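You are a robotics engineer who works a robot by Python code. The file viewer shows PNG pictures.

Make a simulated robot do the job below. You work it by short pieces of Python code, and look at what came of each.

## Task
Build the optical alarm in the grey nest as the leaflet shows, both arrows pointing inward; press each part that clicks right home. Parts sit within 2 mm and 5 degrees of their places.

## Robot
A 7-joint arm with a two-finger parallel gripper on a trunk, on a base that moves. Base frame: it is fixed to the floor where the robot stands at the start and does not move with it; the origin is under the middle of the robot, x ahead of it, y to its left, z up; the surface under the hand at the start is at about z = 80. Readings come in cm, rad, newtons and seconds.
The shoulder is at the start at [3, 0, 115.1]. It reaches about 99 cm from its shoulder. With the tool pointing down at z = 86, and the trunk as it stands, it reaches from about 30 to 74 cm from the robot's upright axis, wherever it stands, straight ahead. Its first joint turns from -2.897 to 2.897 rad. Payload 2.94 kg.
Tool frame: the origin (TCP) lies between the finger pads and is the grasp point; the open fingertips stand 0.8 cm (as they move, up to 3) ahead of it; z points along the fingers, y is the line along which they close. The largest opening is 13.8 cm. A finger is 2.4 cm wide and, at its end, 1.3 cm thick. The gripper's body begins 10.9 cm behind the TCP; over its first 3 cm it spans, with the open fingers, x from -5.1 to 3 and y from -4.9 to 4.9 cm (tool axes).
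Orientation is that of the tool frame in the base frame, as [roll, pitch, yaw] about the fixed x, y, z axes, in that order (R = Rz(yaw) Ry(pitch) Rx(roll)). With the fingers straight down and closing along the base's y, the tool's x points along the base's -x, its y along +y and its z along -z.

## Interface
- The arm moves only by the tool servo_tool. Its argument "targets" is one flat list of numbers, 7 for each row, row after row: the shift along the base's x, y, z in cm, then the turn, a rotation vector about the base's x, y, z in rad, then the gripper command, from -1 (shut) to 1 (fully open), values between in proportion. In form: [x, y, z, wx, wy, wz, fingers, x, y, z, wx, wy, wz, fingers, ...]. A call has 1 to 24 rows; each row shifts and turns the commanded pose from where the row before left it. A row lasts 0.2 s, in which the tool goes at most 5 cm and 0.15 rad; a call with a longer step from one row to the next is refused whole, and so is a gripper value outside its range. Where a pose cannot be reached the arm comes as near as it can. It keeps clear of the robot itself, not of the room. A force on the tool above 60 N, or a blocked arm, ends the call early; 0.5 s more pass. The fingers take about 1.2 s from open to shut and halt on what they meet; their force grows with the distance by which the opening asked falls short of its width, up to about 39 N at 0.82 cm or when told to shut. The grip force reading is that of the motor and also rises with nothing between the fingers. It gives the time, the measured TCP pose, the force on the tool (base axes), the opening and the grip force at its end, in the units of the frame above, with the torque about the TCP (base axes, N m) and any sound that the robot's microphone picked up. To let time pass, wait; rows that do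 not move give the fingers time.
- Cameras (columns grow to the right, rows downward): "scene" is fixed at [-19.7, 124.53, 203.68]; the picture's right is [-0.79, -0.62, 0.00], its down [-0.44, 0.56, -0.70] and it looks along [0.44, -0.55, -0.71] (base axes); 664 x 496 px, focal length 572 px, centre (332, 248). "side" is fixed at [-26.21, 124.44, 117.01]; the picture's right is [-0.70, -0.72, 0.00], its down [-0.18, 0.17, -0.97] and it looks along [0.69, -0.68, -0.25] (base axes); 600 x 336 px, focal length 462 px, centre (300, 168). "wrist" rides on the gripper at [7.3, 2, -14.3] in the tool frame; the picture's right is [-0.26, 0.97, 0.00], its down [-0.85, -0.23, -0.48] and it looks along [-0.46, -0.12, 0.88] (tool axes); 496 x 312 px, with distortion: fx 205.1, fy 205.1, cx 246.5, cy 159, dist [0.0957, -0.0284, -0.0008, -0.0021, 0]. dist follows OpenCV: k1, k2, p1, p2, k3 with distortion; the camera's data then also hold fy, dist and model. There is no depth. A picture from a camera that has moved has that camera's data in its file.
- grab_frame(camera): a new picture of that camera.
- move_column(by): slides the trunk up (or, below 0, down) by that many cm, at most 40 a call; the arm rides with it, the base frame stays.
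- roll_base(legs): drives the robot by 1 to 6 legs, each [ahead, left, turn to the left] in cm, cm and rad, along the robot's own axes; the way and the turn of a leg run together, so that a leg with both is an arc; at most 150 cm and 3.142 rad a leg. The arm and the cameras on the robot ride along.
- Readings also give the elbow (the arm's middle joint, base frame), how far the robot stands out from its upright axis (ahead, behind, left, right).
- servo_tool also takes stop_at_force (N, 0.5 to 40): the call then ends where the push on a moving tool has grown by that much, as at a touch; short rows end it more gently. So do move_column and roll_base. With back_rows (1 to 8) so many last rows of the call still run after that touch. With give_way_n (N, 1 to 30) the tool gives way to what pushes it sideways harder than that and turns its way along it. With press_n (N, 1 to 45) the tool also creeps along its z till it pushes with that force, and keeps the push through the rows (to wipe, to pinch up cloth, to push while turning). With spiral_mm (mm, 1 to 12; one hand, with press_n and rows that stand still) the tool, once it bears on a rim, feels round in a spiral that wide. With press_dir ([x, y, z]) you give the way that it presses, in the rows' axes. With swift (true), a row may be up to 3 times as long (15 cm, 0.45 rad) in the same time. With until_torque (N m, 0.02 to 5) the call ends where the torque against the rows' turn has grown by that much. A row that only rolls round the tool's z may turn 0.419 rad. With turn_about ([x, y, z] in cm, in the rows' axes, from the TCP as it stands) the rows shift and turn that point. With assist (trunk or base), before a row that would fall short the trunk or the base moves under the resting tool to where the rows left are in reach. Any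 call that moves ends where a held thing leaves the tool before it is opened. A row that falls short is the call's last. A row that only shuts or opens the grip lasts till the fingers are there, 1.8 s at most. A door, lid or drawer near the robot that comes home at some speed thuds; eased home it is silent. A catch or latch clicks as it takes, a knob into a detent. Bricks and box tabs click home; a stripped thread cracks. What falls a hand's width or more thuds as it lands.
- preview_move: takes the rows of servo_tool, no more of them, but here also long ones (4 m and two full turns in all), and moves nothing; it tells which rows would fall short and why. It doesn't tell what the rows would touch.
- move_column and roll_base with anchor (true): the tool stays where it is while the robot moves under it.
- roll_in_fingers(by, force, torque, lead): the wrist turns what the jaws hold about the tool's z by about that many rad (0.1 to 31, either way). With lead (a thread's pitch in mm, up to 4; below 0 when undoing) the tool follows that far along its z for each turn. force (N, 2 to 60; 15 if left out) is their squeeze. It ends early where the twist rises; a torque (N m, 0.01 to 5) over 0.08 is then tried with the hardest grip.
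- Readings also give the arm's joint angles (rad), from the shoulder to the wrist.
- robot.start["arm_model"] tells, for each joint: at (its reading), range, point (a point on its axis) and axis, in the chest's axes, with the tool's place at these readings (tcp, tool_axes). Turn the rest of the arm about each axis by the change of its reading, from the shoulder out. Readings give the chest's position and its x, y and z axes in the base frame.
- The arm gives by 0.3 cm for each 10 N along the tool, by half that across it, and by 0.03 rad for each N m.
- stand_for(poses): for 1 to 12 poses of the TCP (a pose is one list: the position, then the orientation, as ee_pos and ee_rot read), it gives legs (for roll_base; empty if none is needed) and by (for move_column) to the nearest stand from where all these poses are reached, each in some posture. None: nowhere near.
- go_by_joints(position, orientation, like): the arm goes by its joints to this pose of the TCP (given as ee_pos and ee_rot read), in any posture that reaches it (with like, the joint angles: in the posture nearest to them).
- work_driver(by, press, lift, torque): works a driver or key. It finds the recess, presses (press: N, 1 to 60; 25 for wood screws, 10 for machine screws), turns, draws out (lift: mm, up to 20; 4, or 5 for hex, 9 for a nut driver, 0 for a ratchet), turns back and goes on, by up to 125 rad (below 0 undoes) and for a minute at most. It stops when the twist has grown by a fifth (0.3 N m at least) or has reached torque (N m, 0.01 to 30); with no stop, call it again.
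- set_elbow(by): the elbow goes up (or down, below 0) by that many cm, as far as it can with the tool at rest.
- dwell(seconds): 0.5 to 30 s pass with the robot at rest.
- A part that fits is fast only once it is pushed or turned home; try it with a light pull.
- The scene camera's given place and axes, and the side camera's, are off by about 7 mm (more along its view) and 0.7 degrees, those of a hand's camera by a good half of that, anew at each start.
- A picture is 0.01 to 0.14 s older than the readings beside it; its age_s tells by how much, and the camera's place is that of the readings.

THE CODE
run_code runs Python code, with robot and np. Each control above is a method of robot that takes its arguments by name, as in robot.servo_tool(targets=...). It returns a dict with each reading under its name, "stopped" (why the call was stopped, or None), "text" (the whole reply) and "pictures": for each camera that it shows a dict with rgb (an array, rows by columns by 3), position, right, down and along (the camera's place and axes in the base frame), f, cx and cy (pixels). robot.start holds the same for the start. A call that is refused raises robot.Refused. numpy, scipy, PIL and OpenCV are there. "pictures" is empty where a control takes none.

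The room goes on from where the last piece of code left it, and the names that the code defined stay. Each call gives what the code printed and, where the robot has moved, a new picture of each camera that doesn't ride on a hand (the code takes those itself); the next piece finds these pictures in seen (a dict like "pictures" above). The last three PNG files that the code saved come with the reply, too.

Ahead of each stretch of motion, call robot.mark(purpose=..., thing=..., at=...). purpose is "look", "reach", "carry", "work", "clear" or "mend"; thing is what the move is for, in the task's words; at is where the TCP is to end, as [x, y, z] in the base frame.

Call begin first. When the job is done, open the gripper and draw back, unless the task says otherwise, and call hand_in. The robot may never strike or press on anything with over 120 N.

Request:
begin()

```text
The code runs in /workdir/runs/start0.
clock: 0.0
ee_pos: [35.87, -24.07, 105.54]
ee_rot: [-3.141, 0.001, 3.141]
ft_force: [0.8, 0.5, 0.1]
wrist_torque: [0.03, 0.01, 0.03]
opening: 13.82
grip_force: 0.0
joint angles: [0.457, 0.192, -0.192, 1.99, 0.044, 0.963, -0.672]
elbow: [11.56, -5.23, 149.82]
trunk travel left (down, up): [-37.1, 8.2]
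robot x, y, heading: [-0.08, 0.33, 0.001]
stands out: [41.2, 28.3, 28.3, 33.4]
chest position: [0.02, -0.04, 115.13]
chest axes: [[1.0, 0.0, 0.0], [0.0, 1.0, 0.0], [0.0, 0.0, 1.0]]
at 0 s; pictures: scene, side
```

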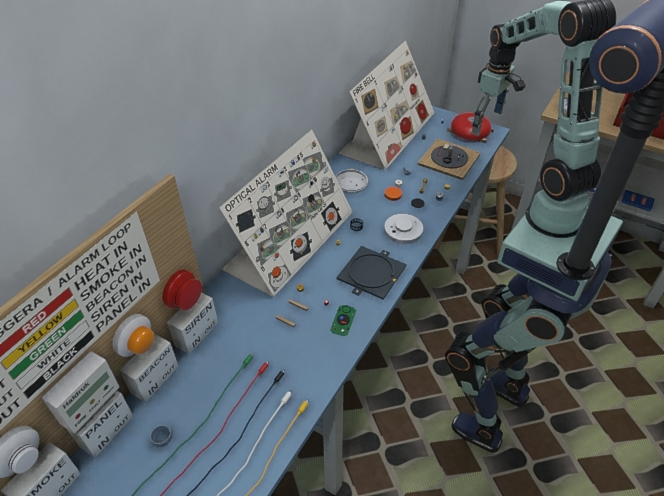

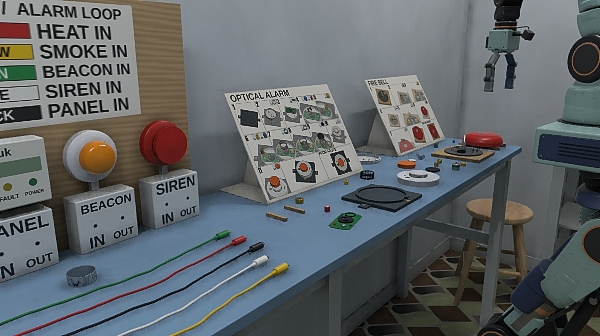

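```python
import cv2, json
from PIL import Image
print({k:(v if k!='pictures' else list(v.keys())) for k,v in robot.start.items()})
def save(img,name,box=None,s=1):
    if box is not None: img=img[box[1]:box[3],box[0]:box[2]]
    im=Image.fromarray(np.ascontiguousarray(img).astype(np.uint8))
    if s!=1: im=im.resize((int(im.width*s),int(im.height*s)),Image.LANCZOS)
    im.save(name)
P=robot.start['pictures']
save(P['scene']['rgb'],'a.png',(210,110,450,350),5)
save(P['side']['rgb'],'b.png',(215,70,465,240),5)
w=robot.grab_frame(camera='wrist')
print(w.keys(), {k:v for k,v in w['pictures']['wrist'].items() if k!='rgb'})
save(w['pictures']['wrist']['rgb'],'c.png',None,2)
```

```text
{'stopped': None, 'text': 'clock: 0.0\nee_pos: [35.87, -24.07, 105.54]\nee_rot: [-3.141, 0.001, 3.141]\nft_force: [0.8, 0.5, 0.1]\nwrist_torque: [0.03, 0.01, 0.03]\nopening: 13.82\ngrip_force: 0.0\njoint angles: [0.457, 0.192, -0.192, 1.99, 0.044, 0.963, -0.672]\nelbow: [11.56, -5.23, 149.82]\ntrunk travel left (down, up): [-37.1, 8.2]\nrobot x, y, heading: [-0.08, 0.33, 0.001]\nstands out: [41.2, 28.3, 28.3, 33.4]\nchest position: [0.02, -0.04, 115.13]\nchest axes: [[1.0, 0.0, 0.0], [0.0, 1.0, 0.0], [0.0, 0.0, 1.0]]', 'clock': 0.0, 'ee_pos': [35.87, -24.07, 105.54], 'ee_rot': [-3.141, 0.001, 3.141], 'ft_force': [0.8, 0.5, 0.1], 'wrist_torque': [0.03, 0.01, 0.03], 'opening': 13.82, 'grip_force': 0.0, 'joint angles': [0.457, 0.192, -0.192, 1.99, 0.044, 0.963, -0.672], 'elbow': [11.56, -5.23, 149.82], 'trunk travel left (down, up)': [-37.1, 8.2], 'robot x, y, heading': [-0.08, 0.33, 0.001], 'stands out': [41.2, 28.3, 28.3, 33.4], 'chest position': [0.02, -0.04, 115.13], 'chest axes': [[1.0, 0.0, 0.0], [0.0, 1.0, 0.0], [0.0, 0.0, 1.0]], 'pictures': ['scene', 'wrist', 'side'], 'arm_model': {'at':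 [0.45728, 0.19164, -0.19251, 1.99002, 0.04451, 0.9636, -0.67178], 'range': [[-2.86234, 2.86234], [-1.46608, 2.05949], [-2.56563, 2.56563], [0.03491, 2.56563], [-2.86234, 2.86234], [-2.00713, 2.00713], [-3.00197, 3.00197]], 'point': [[3.0, 0.0, -14.0], [3.0, 0.0, 0.0], [4.85, -0.91, 10.6], [11.82, -5.07, 34.7], [20.64, -11.89, 31.12], [35.95, -24.06, 17.54], [35.95, -24.06, 10.54]], 'axis': [[0.0, 0.0, -1.0], [0.4416, 0.8972, 0.0], [0.171, -0.0841, 0.9817], [0.6019, 0.7978, -0.0364], [0.6429, -0.5111, -0.5704], [0.6223, 0.7827, 0.0001], [0.0002, -0.0001, -1.0]], 'slides': [False, False, False, False, False, False, False], 'tcp': [35.95, -24.06, -9.66], 'tool_axes': [[-1.0, -0.0001, -0.0002], [-0.0001, 1.0, -0.0001], [0.0002, -0.0001, -1.0]]}}
dict_keys(['stopped', 'text', 'taken', 'pictures']) {'position': array([ 28.65, -22.12, 119.78]), 'right': array([0.2618, 0.9651, 0.0011]), 'down': array([ 0.8486, -0.2308,  0.4761]), 'along': array([ 0.4598, -0.1237, -0.8794]), 'f': 205.1, 'cx': 246.5, 'cy': 159.0, 'fy': 205.1, 'dist': array([ 0.0957, -0.0284, -0.0008, -0.0021,  0.    ]), 'model': 'radial', 'age_s': 0.043}
at 0 s; pictures: a.png, b.png, c.png
```

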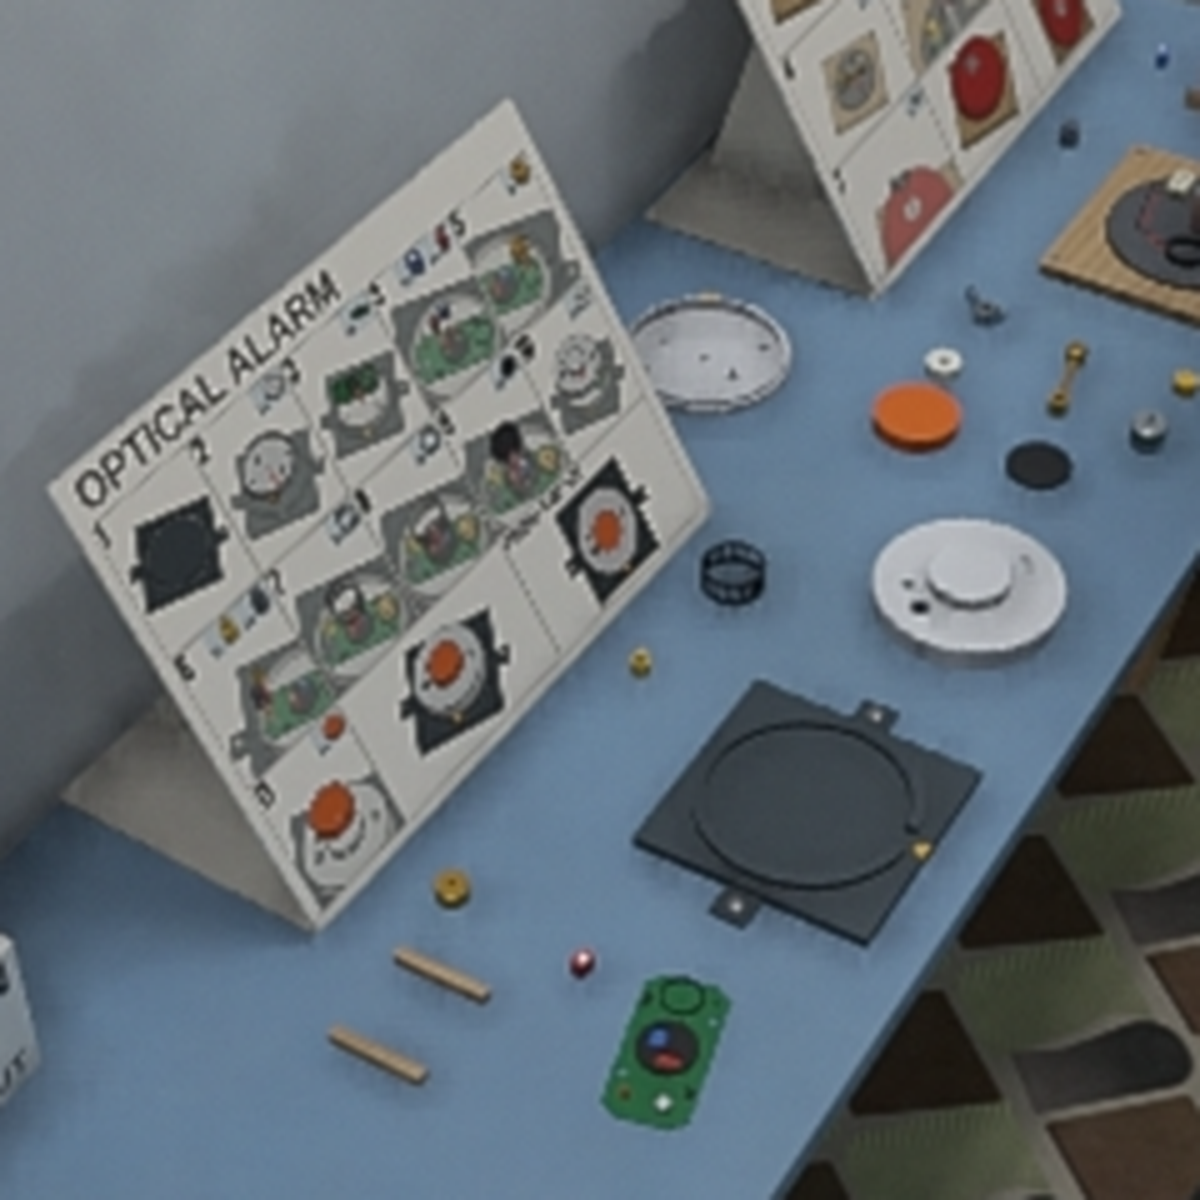

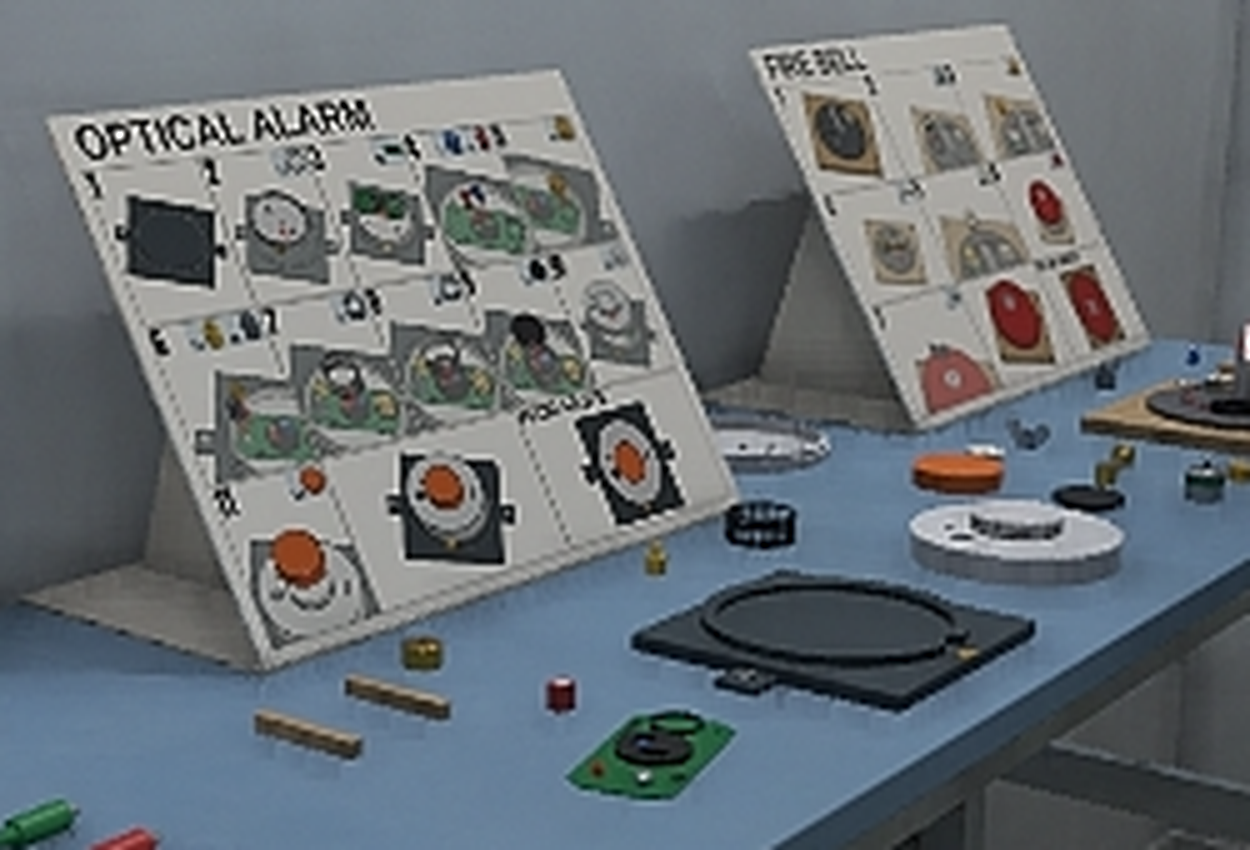

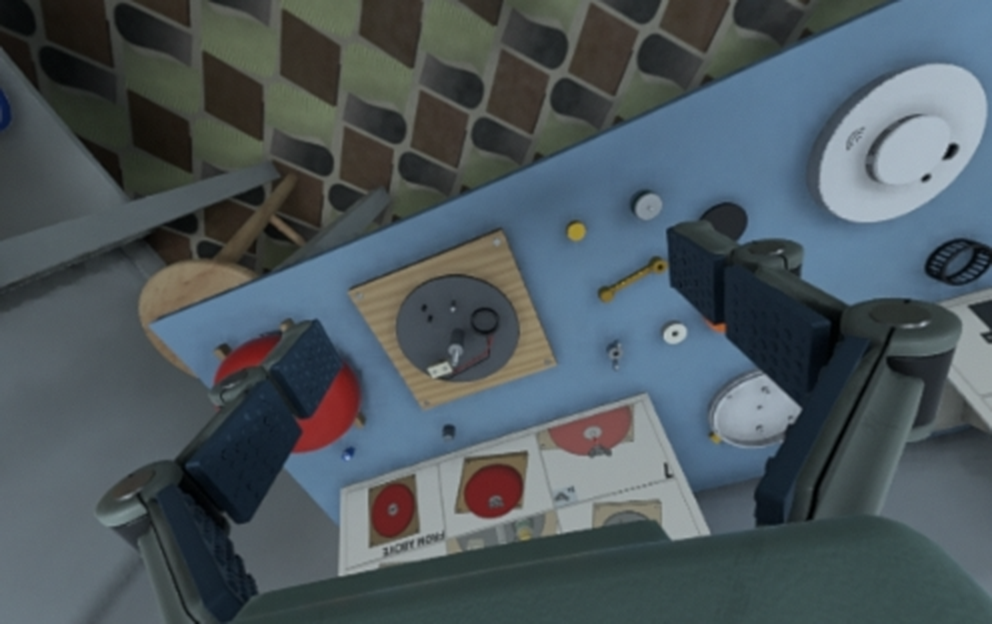

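```python
from scipy.spatial.transform import Rotation as Rot
def proj(c,X):
    X=np.asarray(X,float); d=X-np.asarray(c['position'])
    x=d@np.asarray(c['right']); y=d@np.asarray(c['down']); z=d@np.asarray(c['along'])
    x=x/z;y=y/z
    if c.get('dist') is not None:
        k1,k2,p1,p2,k3=c['dist']; r2=np.minimum(x*x+y*y,3.2)
        rad=1+k1*r2+k2*r2**2+k3*r2**3
        x,y=x*rad+2*p1*x*y+p2*(r2+2*x*x), y*rad+p1*(r2+2*y*y)+2*p2*x*y
    u=c['cx']+c['f']*x; v=c['cy']+c.get('fy',c['f'])*y
    u=np.where(z>0,u,-1e4)
    return np.stack([u,v],-1)
def ray(c,uv):
    uv=np.asarray(uv,float)
    K=np.array([[c['f'],0,c['cx']],[0,c.get('fy',c['f']),c['cy']],[0,0,1.]])
    D=np.asarray(c['dist'],float) if c.get('dist') is not None else np.zeros(5)
    p=cv2.undistortPointsIter(uv.reshape(-1,1,2),K,D,None,None,(cv2.TERM_CRITERIA_COUNT|cv2.TERM_CRITERIA_EPS,50,1e-9)).reshape(-1,2)
    d=p[:,:1]*np.asarray(c['right'])+p[:,1:]*np.asarray(c['down'])+np.asarray(c['along'])
    d/=np.linalg.norm(d,axis=1,keepdims=True)
    return d.reshape(uv.shape[:-1]+(3,))
def onz(c,uv,z):
    d=ray(c,uv); p=np.asarray(c['position']); t=(z-p[2])/d[...,2]
    return p+d*t[...,None]
def tri(obs):
    A=np.zeros((3,3));b=np.zeros(3)
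    for c,uv in obs:
        d=ray(c,uv);M=np.eye(3)-np.outer(d,d);A+=M;b+=M@np.asarray(c['position'])
    X=np.linalg.solve(A,b)
    return X,[np.round(proj(c,X)-uv,1) for c,uv in obs]
def plan(c,x0,x1,y0,y1,z,s,img=None,grid=None):
    # picture up=+x, left=+y
    xs=x1-(np.arange(int((x1-x0)*s))+.5)/s; ys=y1-(np.arange(int((y1-y0)*s))+.5)/s
    X,Y=np.meshgrid(xs,ys,indexing='ij')
    uv=proj(c,np.stack([X,Y,np.full_like(X,z)],-1)).astype(np.float32)
    im=cv2.remap(np.asarray(c['rgb'] if img is None else img),uv[...,0],uv[...,1],cv2.INTER_CUBIC)
    im=np.clip(im,0,255).astype(np.uint8)
    if grid:
        for x in np.arange(np.ceil(x0/grid)*grid,x1,grid):
            r=int((x1-x)*s); cv2.line(im,(0,r),(12,r),(255,255,0),1); cv2.putText(im,'%g'%x,(14,r+4),0,.4,(255,255,0),1)
            for y in np.arange(np.ceil(y0/grid)*grid,y1,grid):
                q=int((y1-y)*s); cv2.circle(im,(q,r),1,(255,255,0),-1)
        for y in np.arange(np.ceil(y0/grid)*grid,y1,grid):
            q=int((y1-y)*s); cv2.line(im,(q,0),(q,12),(255,255,0),1); cv2.putText(im,'%g'%y,(q-8,24),0,.4,(255,255,0),1)
    return im
def grab(cam='wrist',n=6):
    fs=[robot.grab_frame(camera=cam)['pictures'][cam] for i in range(n)]
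    c=dict(fs[-1]); c['rgb']=np.mean([f['rgb'].astype(np.float32) for f in fs],0)
    return c
S0=grab('scene',12); D0=grab('side',12); W0=grab('wrist',8)
print({k:v for k,v in S0.items() if k!='rgb'})
save(plan(S0,20,85,-60,70,80,11,grid=5),'a.png')
save(plan(W0,20,85,-60,30,80,14,grid=5),'b.png')
# leaflet corners
sc=[(210+49/5,110+487/5),(210+508/5,110+99/5),(210+711/5,110+510/5),(210+316/5,110+932/5)]
sd=[(215+47/5,70+117/5),(215+560/5,70+69/5),(215+741/5,70+501/5),(215+267/5,70+672/5)]
for a,b in zip(sc,sd): print(tri([(S0,np.array(a)-.5),(D0,np.array(b)-.5)]))
out=[]
for c,q in((S0,sc),(D0,sd)):
    H=cv2.getPerspectiveTransform(np.float32(q)-.5,np.float32([[0,0],[1000,0],[1000,700],[0,700]]))
    out.append(np.clip(cv2.warpPerspective(c['rgb'],H,(1000,700),flags=cv2.INTER_CUBIC)*1.3,0,255))
save(np.vstack(out),'c.png')
```

```text
{'position': array([-19.7 , 124.53, 203.68]), 'right': array([-0.785 , -0.6194,  0.    ]), 'down': array([-0.4408,  0.5587, -0.7025]), 'along': array([ 0.4352, -0.5515, -0.7117]), 'f': 571.9, 'cx': 332.0, 'cy': 248.0, 'age_s': 0.118}
(array([ 71.72035676,  55.71842753, 106.54287992]), [array([-0.8,  0.2]), array([ 0.9, -0.1])])
(array([ 75.3159487 ,  13.96464186, 106.75283732]), [array([ 0.5, -0. ]), array([-0.5,  0. ])])
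(array([60.82435808, 12.17535763, 80.56826739]), [array([0.1, 0. ]), array([-0.1, -0. ])])
(array([57.40615302, 53.94155693, 79.97270969]), [array([-0.6,  0.1]), array([ 0.7, -0.1])])
at 0 s; pictures: a.png, b.png, c.png
```

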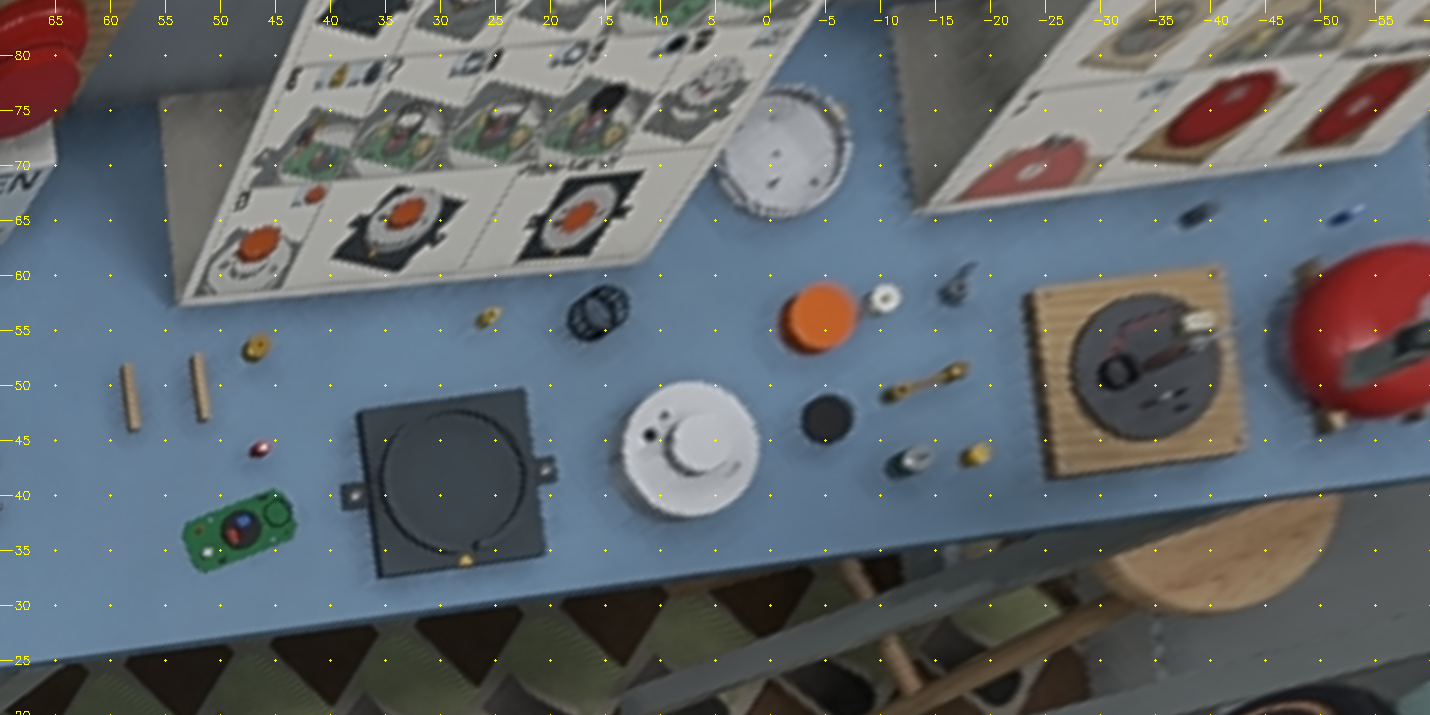

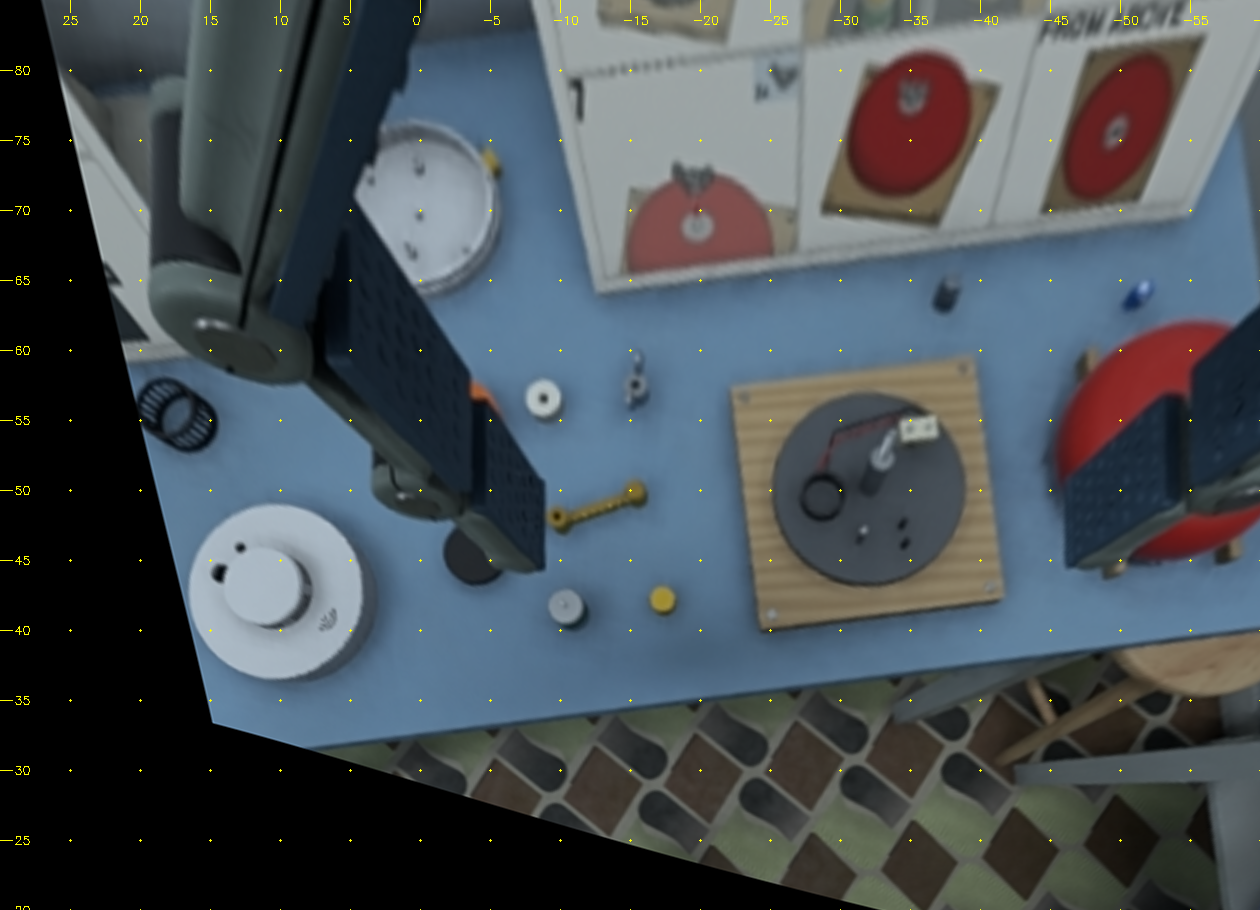

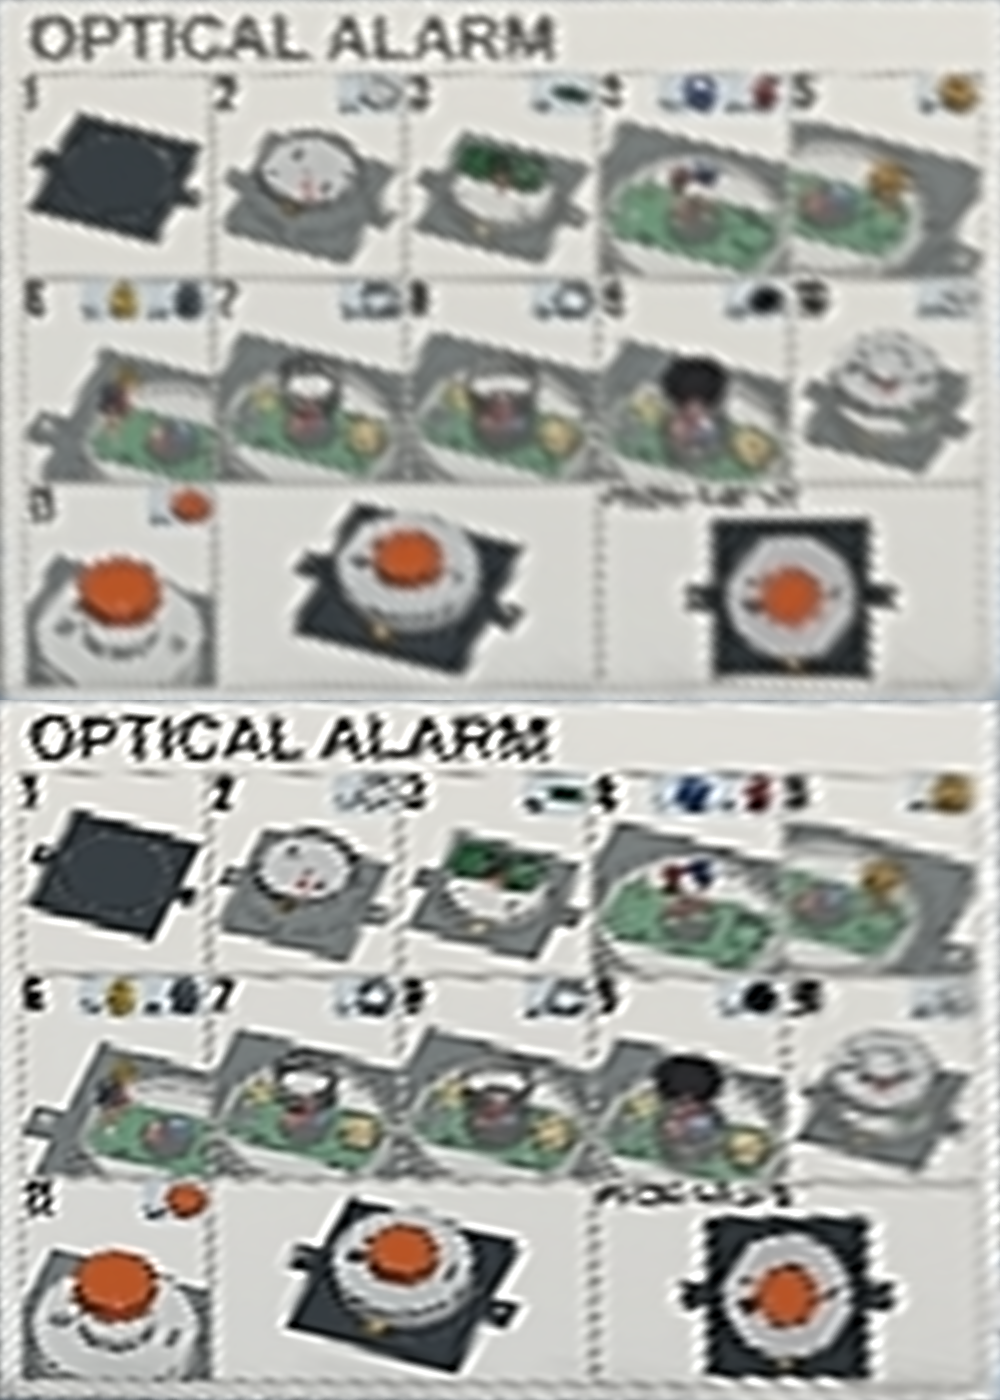

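```python
R0=np.diag([-1.,1,-1])
def Rz(a): return Rot.from_euler('z',a,degrees=True).as_matrix()
def Ry(a): return Rot.from_euler('y',a,degrees=True).as_matrix()
def Rx(a): return Rot.from_euler('x',a,degrees=True).as_matrix()
def RT(psi,pitch=0,roll=0): return Rz(psi)@Ry(-pitch)@Rx(roll)@R0
def rpy2R(r): return Rot.from_euler('xyz',r).as_matrix()
def R2rpy(R): return Rot.from_matrix(R).as_euler('xyz')
last=robot.start
Rs=rpy2R(last['ee_rot']); ps=np.array(last['ee_pos'])
Cs=np.stack([W0['right'],W0['down'],W0['along']],1)
CT=Rs.T@Cs; ct=Rs.T@(W0['position']-ps); print(CT.T,ct)
def camat(p,R):
    c=dict(W0); C=R@CT; c.update(position=np.array(p)+R@ct,right=C[:,0],down=C[:,1],along=C[:,2]); return c
LC=np.array([tri([(S0,np.array(a)-.5),(D0,np.array(b)-.5)])[0] for a,b in zip(sc,sd)])+[-1,1,0]
mask=np.zeros((312,496),np.uint8)
for poly in ([(320,318),(342,370),(250,520),(245,595),(660,520),(760,520),(770,400),(668,290),(668,225),(800,240),(850,305),(960,305),(890,520),(992,560),(992,624),(160,624),(95,500),(210,390)],):
    cv2.fillPoly(mask,[np.int32(np.array(poly)/2)],1)
UV=np.stack(np.meshgrid(np.arange(496.),np.arange(312.)),-1)
def simview(p,R):
    c=camat(p,R); d=ray(c,UV); o=c['position']
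    e1=LC[1]-LC[0]; e2=LC[3]-LC[0]; n=np.cross(e1,e2); n/=np.linalg.norm(n)
    t=((LC[0]-o)@n)/(d@n); X=o+d*t[...,None]
    a=(X-LC[0])@e1/(e1@e1); b=(X-LC[0])@e2/(e2@e2); m=(a>0)&(a<1)&(b>0)&(b<1)&(t>0)
    T=o+d*((80-o[2])/d[...,2])[...,None]
    uv=proj(S0,T+[1,-1,0]).astype(np.float32)
    im=cv2.remap(S0['rgb'],uv[...,0],uv[...,1],cv2.INTER_LINEAR)
    L=cv2.remap(out[0],np.float32(a*1000),np.float32(b*700),cv2.INTER_LINEAR)
    im[m]=L[m]; im[mask>0]*=.2
    tips=[np.array(p)+R@np.array([x,y,0.8]) for x in(-1.2,1.2) for y in (-8.2,8.2)]
    print('cam',o.round(1),'cam dist',abs((o-LC[0])@n).round(1),'tip dist',[abs((q-LC[0])@n).round(1) for q in tips])
    return im
c1=[([42,32,98],RT(15)),([59,33,103],Rz(5)@Ry(-52)@Rz(15)@R0),([62,35,104],Rz(5)@Ry(-55)@Rz(15)@R0),([60,30,101],Rz(0)@Ry(-45)@Rz(15)@R0)]
ims=[simview(*a)[::-1,::-1] for a in c1]
save(np.vstack([np.hstack(ims[:2]),np.hstack(ims[2:])]),'a.png',None,1.4)
print(tri([(S0,np.array([160.5,435.])),(D0,np.array([81.,276.]))]))
save(S0['rgb'],'b.png',(130,405,200,465),12)
save(D0['rgb'],'c.png',(50,250,120,300),12)
```

```text
[[-0.26122895  0.96525432 -0.00141083]
 [-0.84921231 -0.23057865 -0.47511446]
 [-0.4589936  -0.122906    0.87993243]] [  7.2069108    1.9372767  -14.24836467]
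cam [ 34.5  32.  112.2] cam dist 36.2 tip dist [np.float64(20.2), np.float64(22.8), np.float64(22.3), np.float64(24.8)]
cam [ 43.2  31.6 105.9] cam dist 25.6 tip dist [np.float64(9.0), np.float64(9.7), np.float64(9.3), np.float64(10.1)]
cam [ 46.1  33.6 106.1] cam dist 23.0 tip dist [np.float64(6.8), np.float64(7.4), np.float64(7.1), np.float64(7.6)]
cam [ 44.6  30.  105.8] cam dist 24.4 tip dist [np.float64(7.6), np.float64(7.6), np.float64(8.3), np.float64(8.3)]
(array([ 49.28505382, 101.1476677 ,  80.58463153]), [array([-2.3,  1.4]), array([ 3.8, -0.9])])
at 0 s; pictures: a.png, b.png, c.png
```

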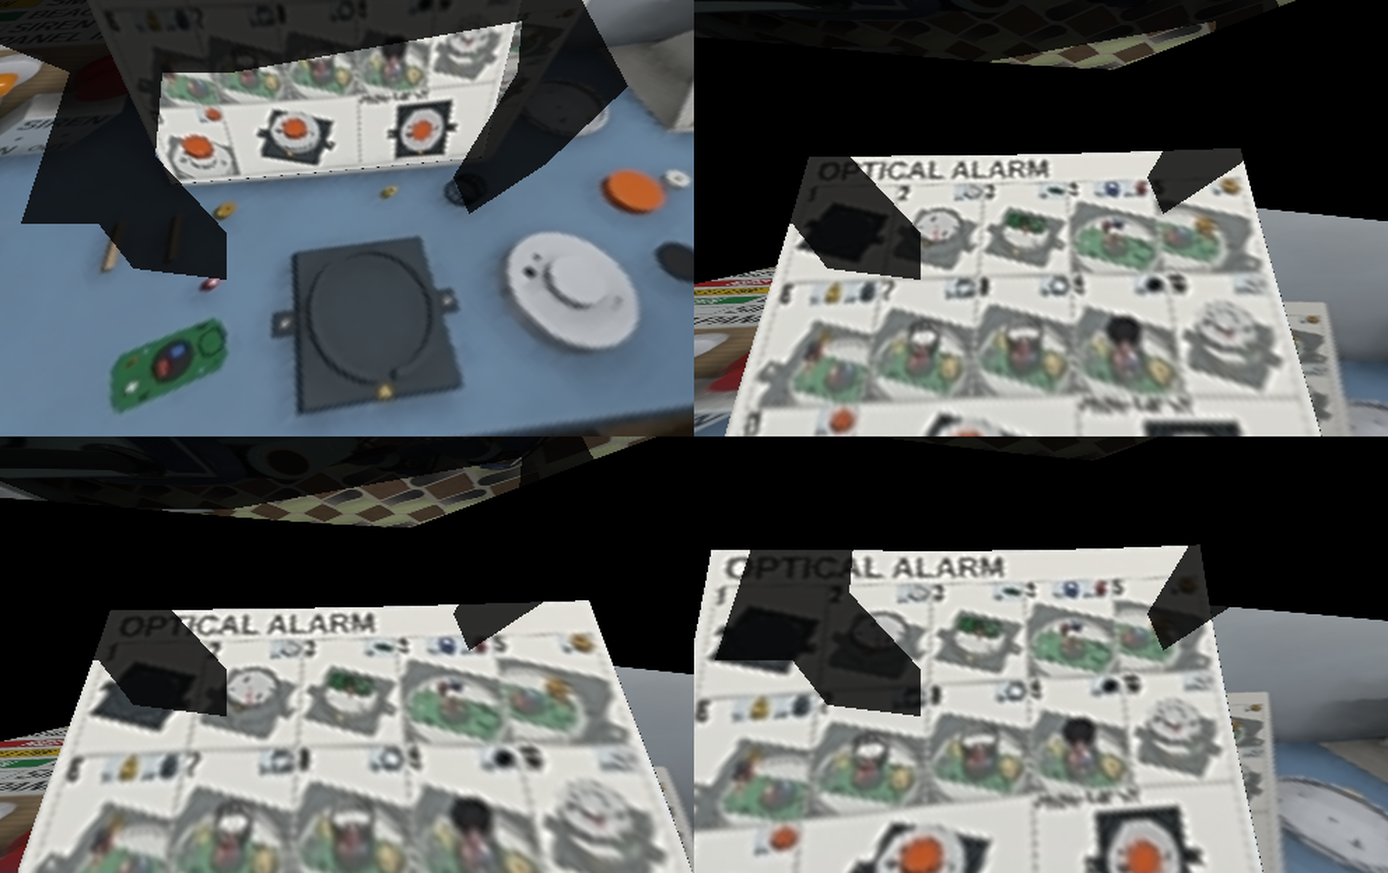

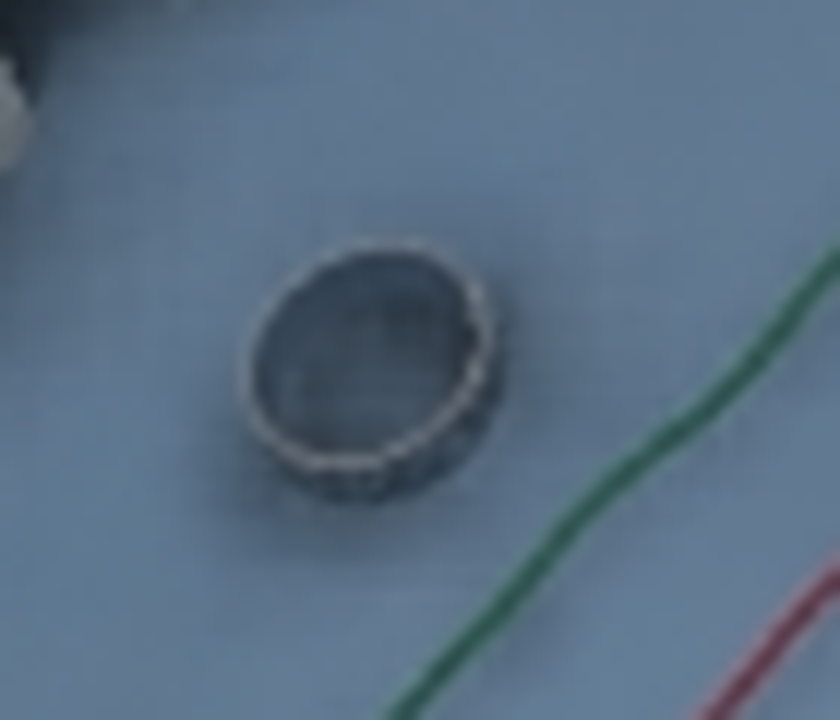

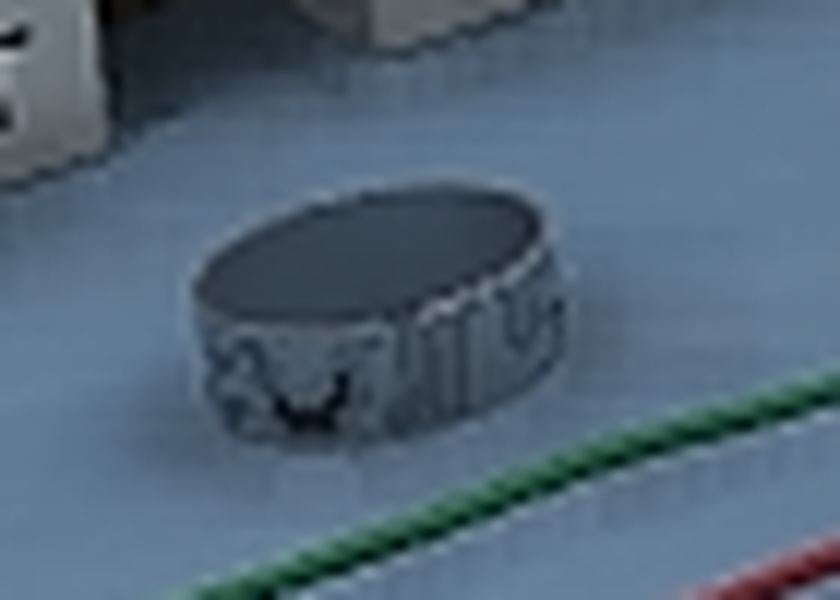

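```python
from scipy.spatial.transform import Slerp
ct=np.array([7.3,1.956,-14.3])
CT=np.array(robot.start['arm_model']['tool_axes'])@Cs
u_,_,v_=np.linalg.svd(CT); CT=u_@v_; print(CT.T)
G={'g':1.0}; LOG=[]; V={}
def campose(c):
    C=np.stack([c['right'],c['down'],c['along']],1); u,_,v=np.linalg.svd(C); C=u@v
    R=C@CT.T; return np.asarray(c['position'])-R@ct,R
def pose():
    return campose(robot.grab_frame(camera='wrist')['pictures']['wrist'])
def o2g(o): return float(np.clip(o/13.82*2-1,-1,1))
def path_rows(wps,p0=None,Rr=None,v=4.0,w=0.13,blend=4.0,acc=1.3):
    """wps: list of (pos,R or None,opening or None); corners are rounded"""
    if p0 is None: p0,Rr=pose()
    Ps=[np.array(p0,float)];Rs_=[Rr];gs=[G['g']]
    for wp in wps:
        Ps.append(np.array(wp[0],float)); Rs_.append(wp[1] if len(wp)>1 and wp[1] is not None else Rs_[-1])
        gs.append(o2g(wp[2]) if len(wp)>2 and wp[2] is not None else gs[-1])
    n=len(wps); dP=[Ps[i+1]-Ps[i] for i in range(n)]; dR=[Rot.from_matrix(Rs_[i+1]@Rs_[i].T).as_rotvec() for i in range(n)]
    L=np.array([max(np.linalg.norm(dP[i]),np.linalg.norm(dR[i])*v/w,1e-3) for i in range(n)]); S=np.r_[0,np.cumsum(L)]
    b=[0]+[min(blend,L[i]/2,L[i+1]/2) for i in range(n-1)]+[0]
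    def ramp(s,i):
        x=s-S[i]
        if b[i]==0 or abs(x)>=b[i]: return max(x,0)
        return (x+b[i])**2/(4*b[i])
    def at(s):
        p=Ps[0].copy();R=Rs_[0];g=gs[0]
        for i in range(n):
            f=(ramp(s,i)-ramp(s,i+1))/L[i]; p=p+f*dP[i]; R=Rot.from_rotvec(f*dR[i]).as_matrix()@R; g+=f*(gs[i+1]-gs[i])
        return p,R,g
    T=S[-1]; N=1
    while True:
        sp=np.minimum(v,acc*np.minimum(np.arange(N)+.5,np.arange(N)[::-1]+.5))
        if sp.sum()>=T: break
        N+=1
    ss=np.r_[0,np.cumsum(sp)*T/sp.sum()]; rows=[]; pp,RR,_=at(0)
    for s in ss[1:]:
        p,R,g=at(s); rows.append([*(p-pp),*Rot.from_matrix(R@RR.T).as_rotvec(),float(np.clip(g,-1,1))]); pp,RR=p,R
    return np.array(rows)
def psi_of(R): M=R@R0.T; return np.degrees(np.arctan2(M[1,0]-M[0,1],M[0,0]+M[1,1]))
def rep(r):
    global last
    last=r; p,R=pose(); LOG.append((r['text'],p,R))
    print('t',r.get('clock'),'stop',r['stopped'],'| p',p.round(2),'read',r['ee_pos'],'psi %.2f'%psi_of(R),'z',R[:,2].round(4),'F',r['ft_force'],'T',r['wrist_torque'],'op',r['opening'],'gf',r['grip_force'],'\n  q',r['joint angles'])
    known=('clock','ee_pos','ee_rot','ft_force','wrist_torque','opening','grip_force','joint angles','elbow','trunk travel','robot x','stands out','chest')
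    for l in r['text'].split('\n'):
        if not l.startswith(known): print('  >',l)
    return r
def send(rows,**k):
    rows=np.asarray(rows,float)
    for i in range(0,len(rows),24):
        r=robot.servo_tool(targets=[float(x) for x in rows[i:i+24].ravel()],**k); G['g']=float(rows[i:i+24][-1,6])
        if r['stopped']: break
    return rep(r)
def go(wps,v=4.0,w=0.13,blend=4.0,acc=1.3,**k):
    return send(path_rows(wps,v=v,w=w,blend=blend,acc=acc),**k)
def prev(wps,**k):
    rows=path_rows(wps,**k); print(len(rows),'rows',robot.preview_move(targets=[float(x) for x in rows[:24].ravel()])['text'])
def snap(name,n=8,show=True,s=2.5):
    c=grab('wrist',n); c['p'],c['R']=campose(c); c['op']=last['opening']; V[name]=c
    if show: save(np.clip(c['rgb'][::-1,::-1]*1.25,0,255),'w.png',None,s)
    return c
W0['p'],W0['R']=campose(W0); W0['op']=13.82; V['start']=W0
A=[([42,33,97],RT(15))]
prev(A); prev(A+[([62,35,100],Rz(5)@Ry(-45)@Rz(15)@R0)])
robot.mark(purpose='look',thing='grey nest and leaflet',at=[42,33,97])
go(A); snap('A')
```

```text
[[-0.26192089  0.96508864 -0.00116912]
 [-0.84864108 -0.23089406 -0.47591621]
 [-0.45957127 -0.12366024  0.87948985]]
18 rows every row is in reach
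24 rows every row is in reach
t 4.0 stop None | p [42.2  33.   97.07] read [42.09, 32.95, 96.92] psi 14.93 z [-0.004 -0.003 -1.   ] F [0.8, 0.6, 0.8] T [-0.01, -0.01, 0.01] op 13.82 gf 0.0 
  q [-0.513, 0.574, 0.25, 1.698, -0.171, 0.895, 0.569]
  > joints allow a turn about the tool's z of: [3.316, -4.189]
at 4 s; pictures: scene, side, w.png
```

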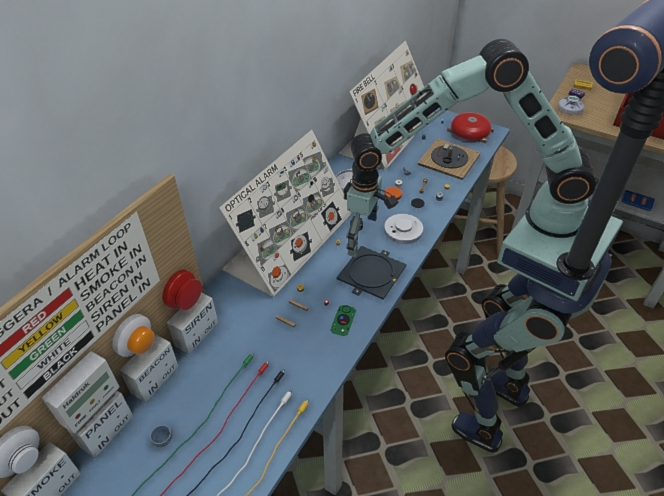

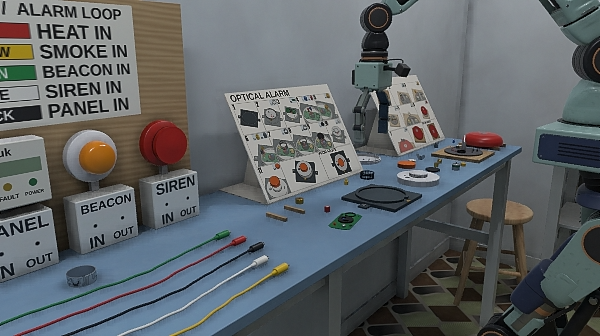

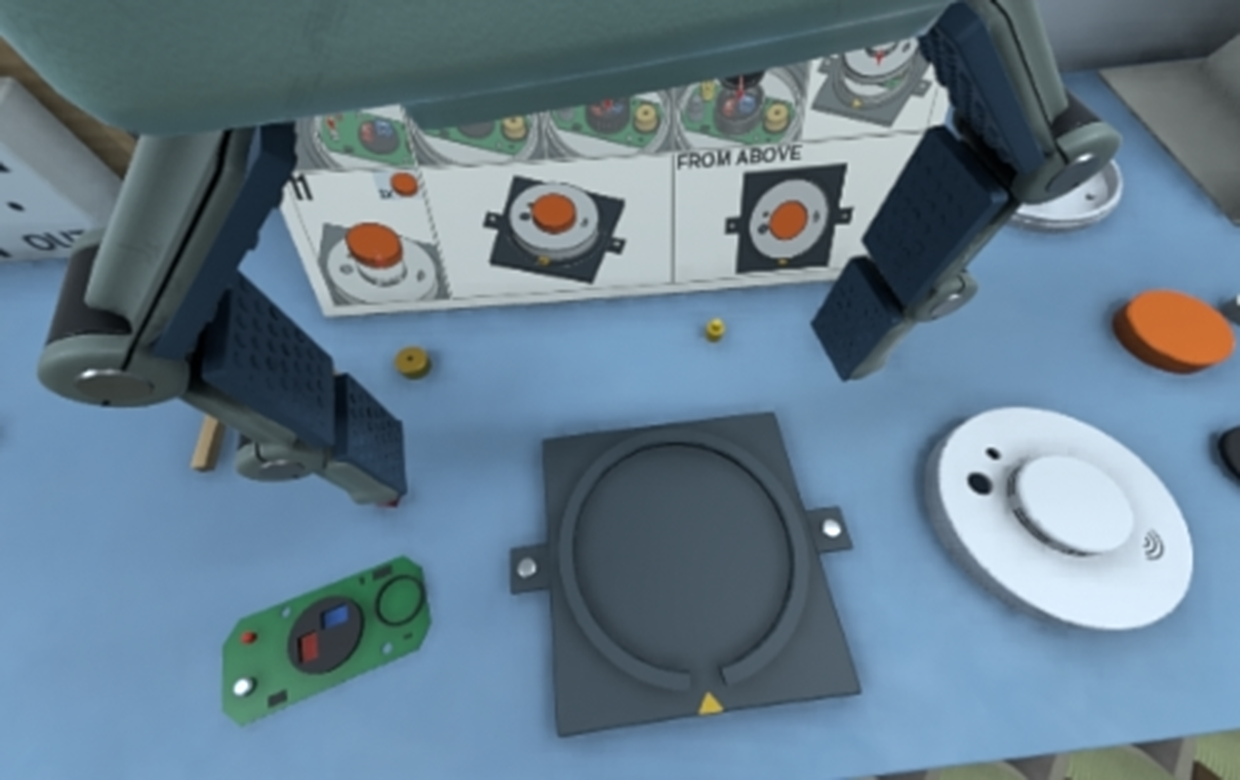

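```python
print(last['text'])
robot.mark(purpose='look',thing='leaflet',at=[62,35,100])
go([([62,35,100.5],Rz(5)@Ry(-46)@Rz(15)@R0)]); c=snap('B',16,s=3)
print(last['text'])
```

```text
clock: 4.0
ee_pos: [42.09, 32.95, 96.92]
ee_rot: [-3.14, -0.006, -2.88]
ft_force: [0.8, 0.6, 0.8]
wrist_torque: [-0.01, -0.01, 0.01]
opening: 13.82
grip_force: 0.0
joint angles: [-0.513, 0.574, 0.25, 1.698, -0.171, 0.895, 0.569]
elbow: [22.14, 11.68, 143.53]
joints allow a turn about the tool's z of: [3.316, -4.189]
trunk travel left (down, up): [-37.1, 8.2]
robot x, y, heading: [-0.08, 0.33, 0.001]
stands out: [47.5, 28.3, 42.2, 28.3]
chest position: [0.04, -0.04, 115.13]
chest axes: [[1.0, 0.0, -0.0002], [0.0, 1.0, 0.0], [0.0002, 0.0, 1.0]]
t 6.6 stop None | p [ 61.8   35.07 100.52] read [61.77, 35.09, 100.42] psi 20.07 z [ 0.7166  0.0691 -0.6941] F [0.2, 0.2, 0.1] T [0.02, -0.01, 0.01] op 13.82 gf 0.1 
  q [-1.07, 0.705, -0.503, 1.717, -0.902, 0.202, 1.271]
  > joints allow a turn about the tool's z of: [3.491, -4.538]
clock: 6.6
ee_pos: [61.77, 35.09, 100.42]
ee_rot: [-2.885, 0.771, -2.685]
ft_force: [0.2, 0.2, 0.1]
wrist_torque: [0.02, -0.01, 0.01]
opening: 13.82
grip_force: 0.1
joint angles: [-1.07, 0.705, -0.503, 1.717, -0.902, 0.202, 1.271]
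elbow: [16.48, 21.81, 140.74]
joints allow a turn about the tool's z of: [3.491, -4.538]
trunk travel left (down, up): [-37.1, 8.2]
robot x, y, heading: [-0.08, 0.33, 0.001]
stands out: [65.3, 28.3, 43.6, 28.3]
chest position: [0.02, -0.03, 115.13]
chest axes: [[1.0, 0.0, 0.0], [0.0, 1.0, -0.0001], [0.0, 0.0001, 1.0]]
at 7 s; pictures: scene, side, w.png
```

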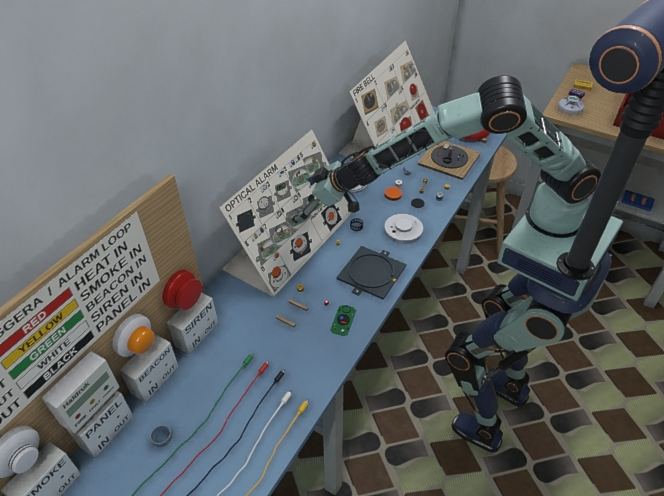

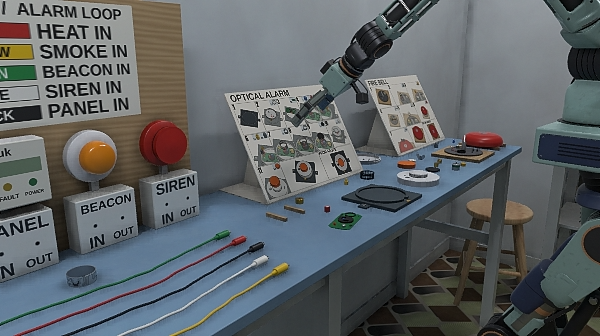

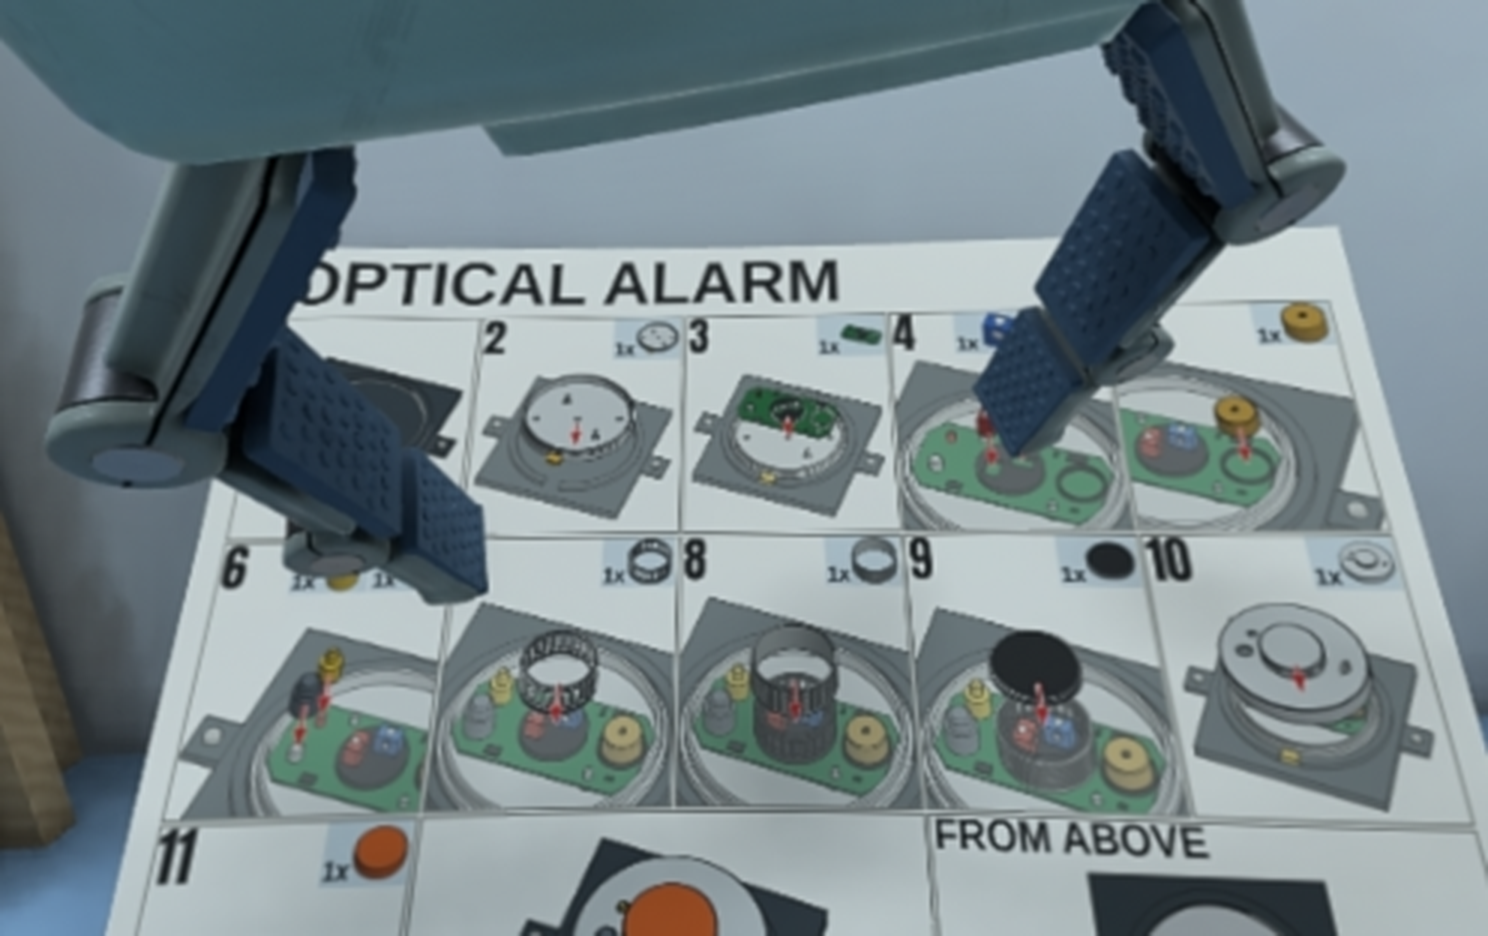

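```python
def zoom(c,box,s,name,gain=1.25,gam=1.0):
    # box in the upside-down (upright) picture, in px
    im=np.clip(c['rgb'][::-1,::-1]*gain/255,0,1)**gam*255
    im=im[box[1]:box[3],box[0]:box[2]]
    im=cv2.resize(np.float32(im),None,fx=s,fy=s,interpolation=cv2.INTER_CUBIC)
    save(np.clip(im,0,255),name)
zoom(V['B'],(55,175,280,280),7,'a.png')
robot.mark(purpose='look',thing='leaflet',at=[63.5,30.5,105])
go([([63.5,30.5,105],Rz(5)@Ry(-42)@Rz(15)@R0)]); c=snap('C',16,s=3)
```

```text
t 8.0 stop None | p [ 63.46  30.45 104.96] read [63.39, 30.48, 104.8] psi 20.09 z [ 0.6681  0.057  -0.7419] F [0.2, 0.2, 0.6] T [-0.01, -0.01, 0.0] op 13.82 gf 0.1 
  q [-0.763, 0.555, -0.215, 1.696, -0.775, 0.337, 0.929]
  > joints allow a turn about the tool's z of: [3.665, -4.189]
at 8 s; pictures: scene, side, a.png, w.png
```

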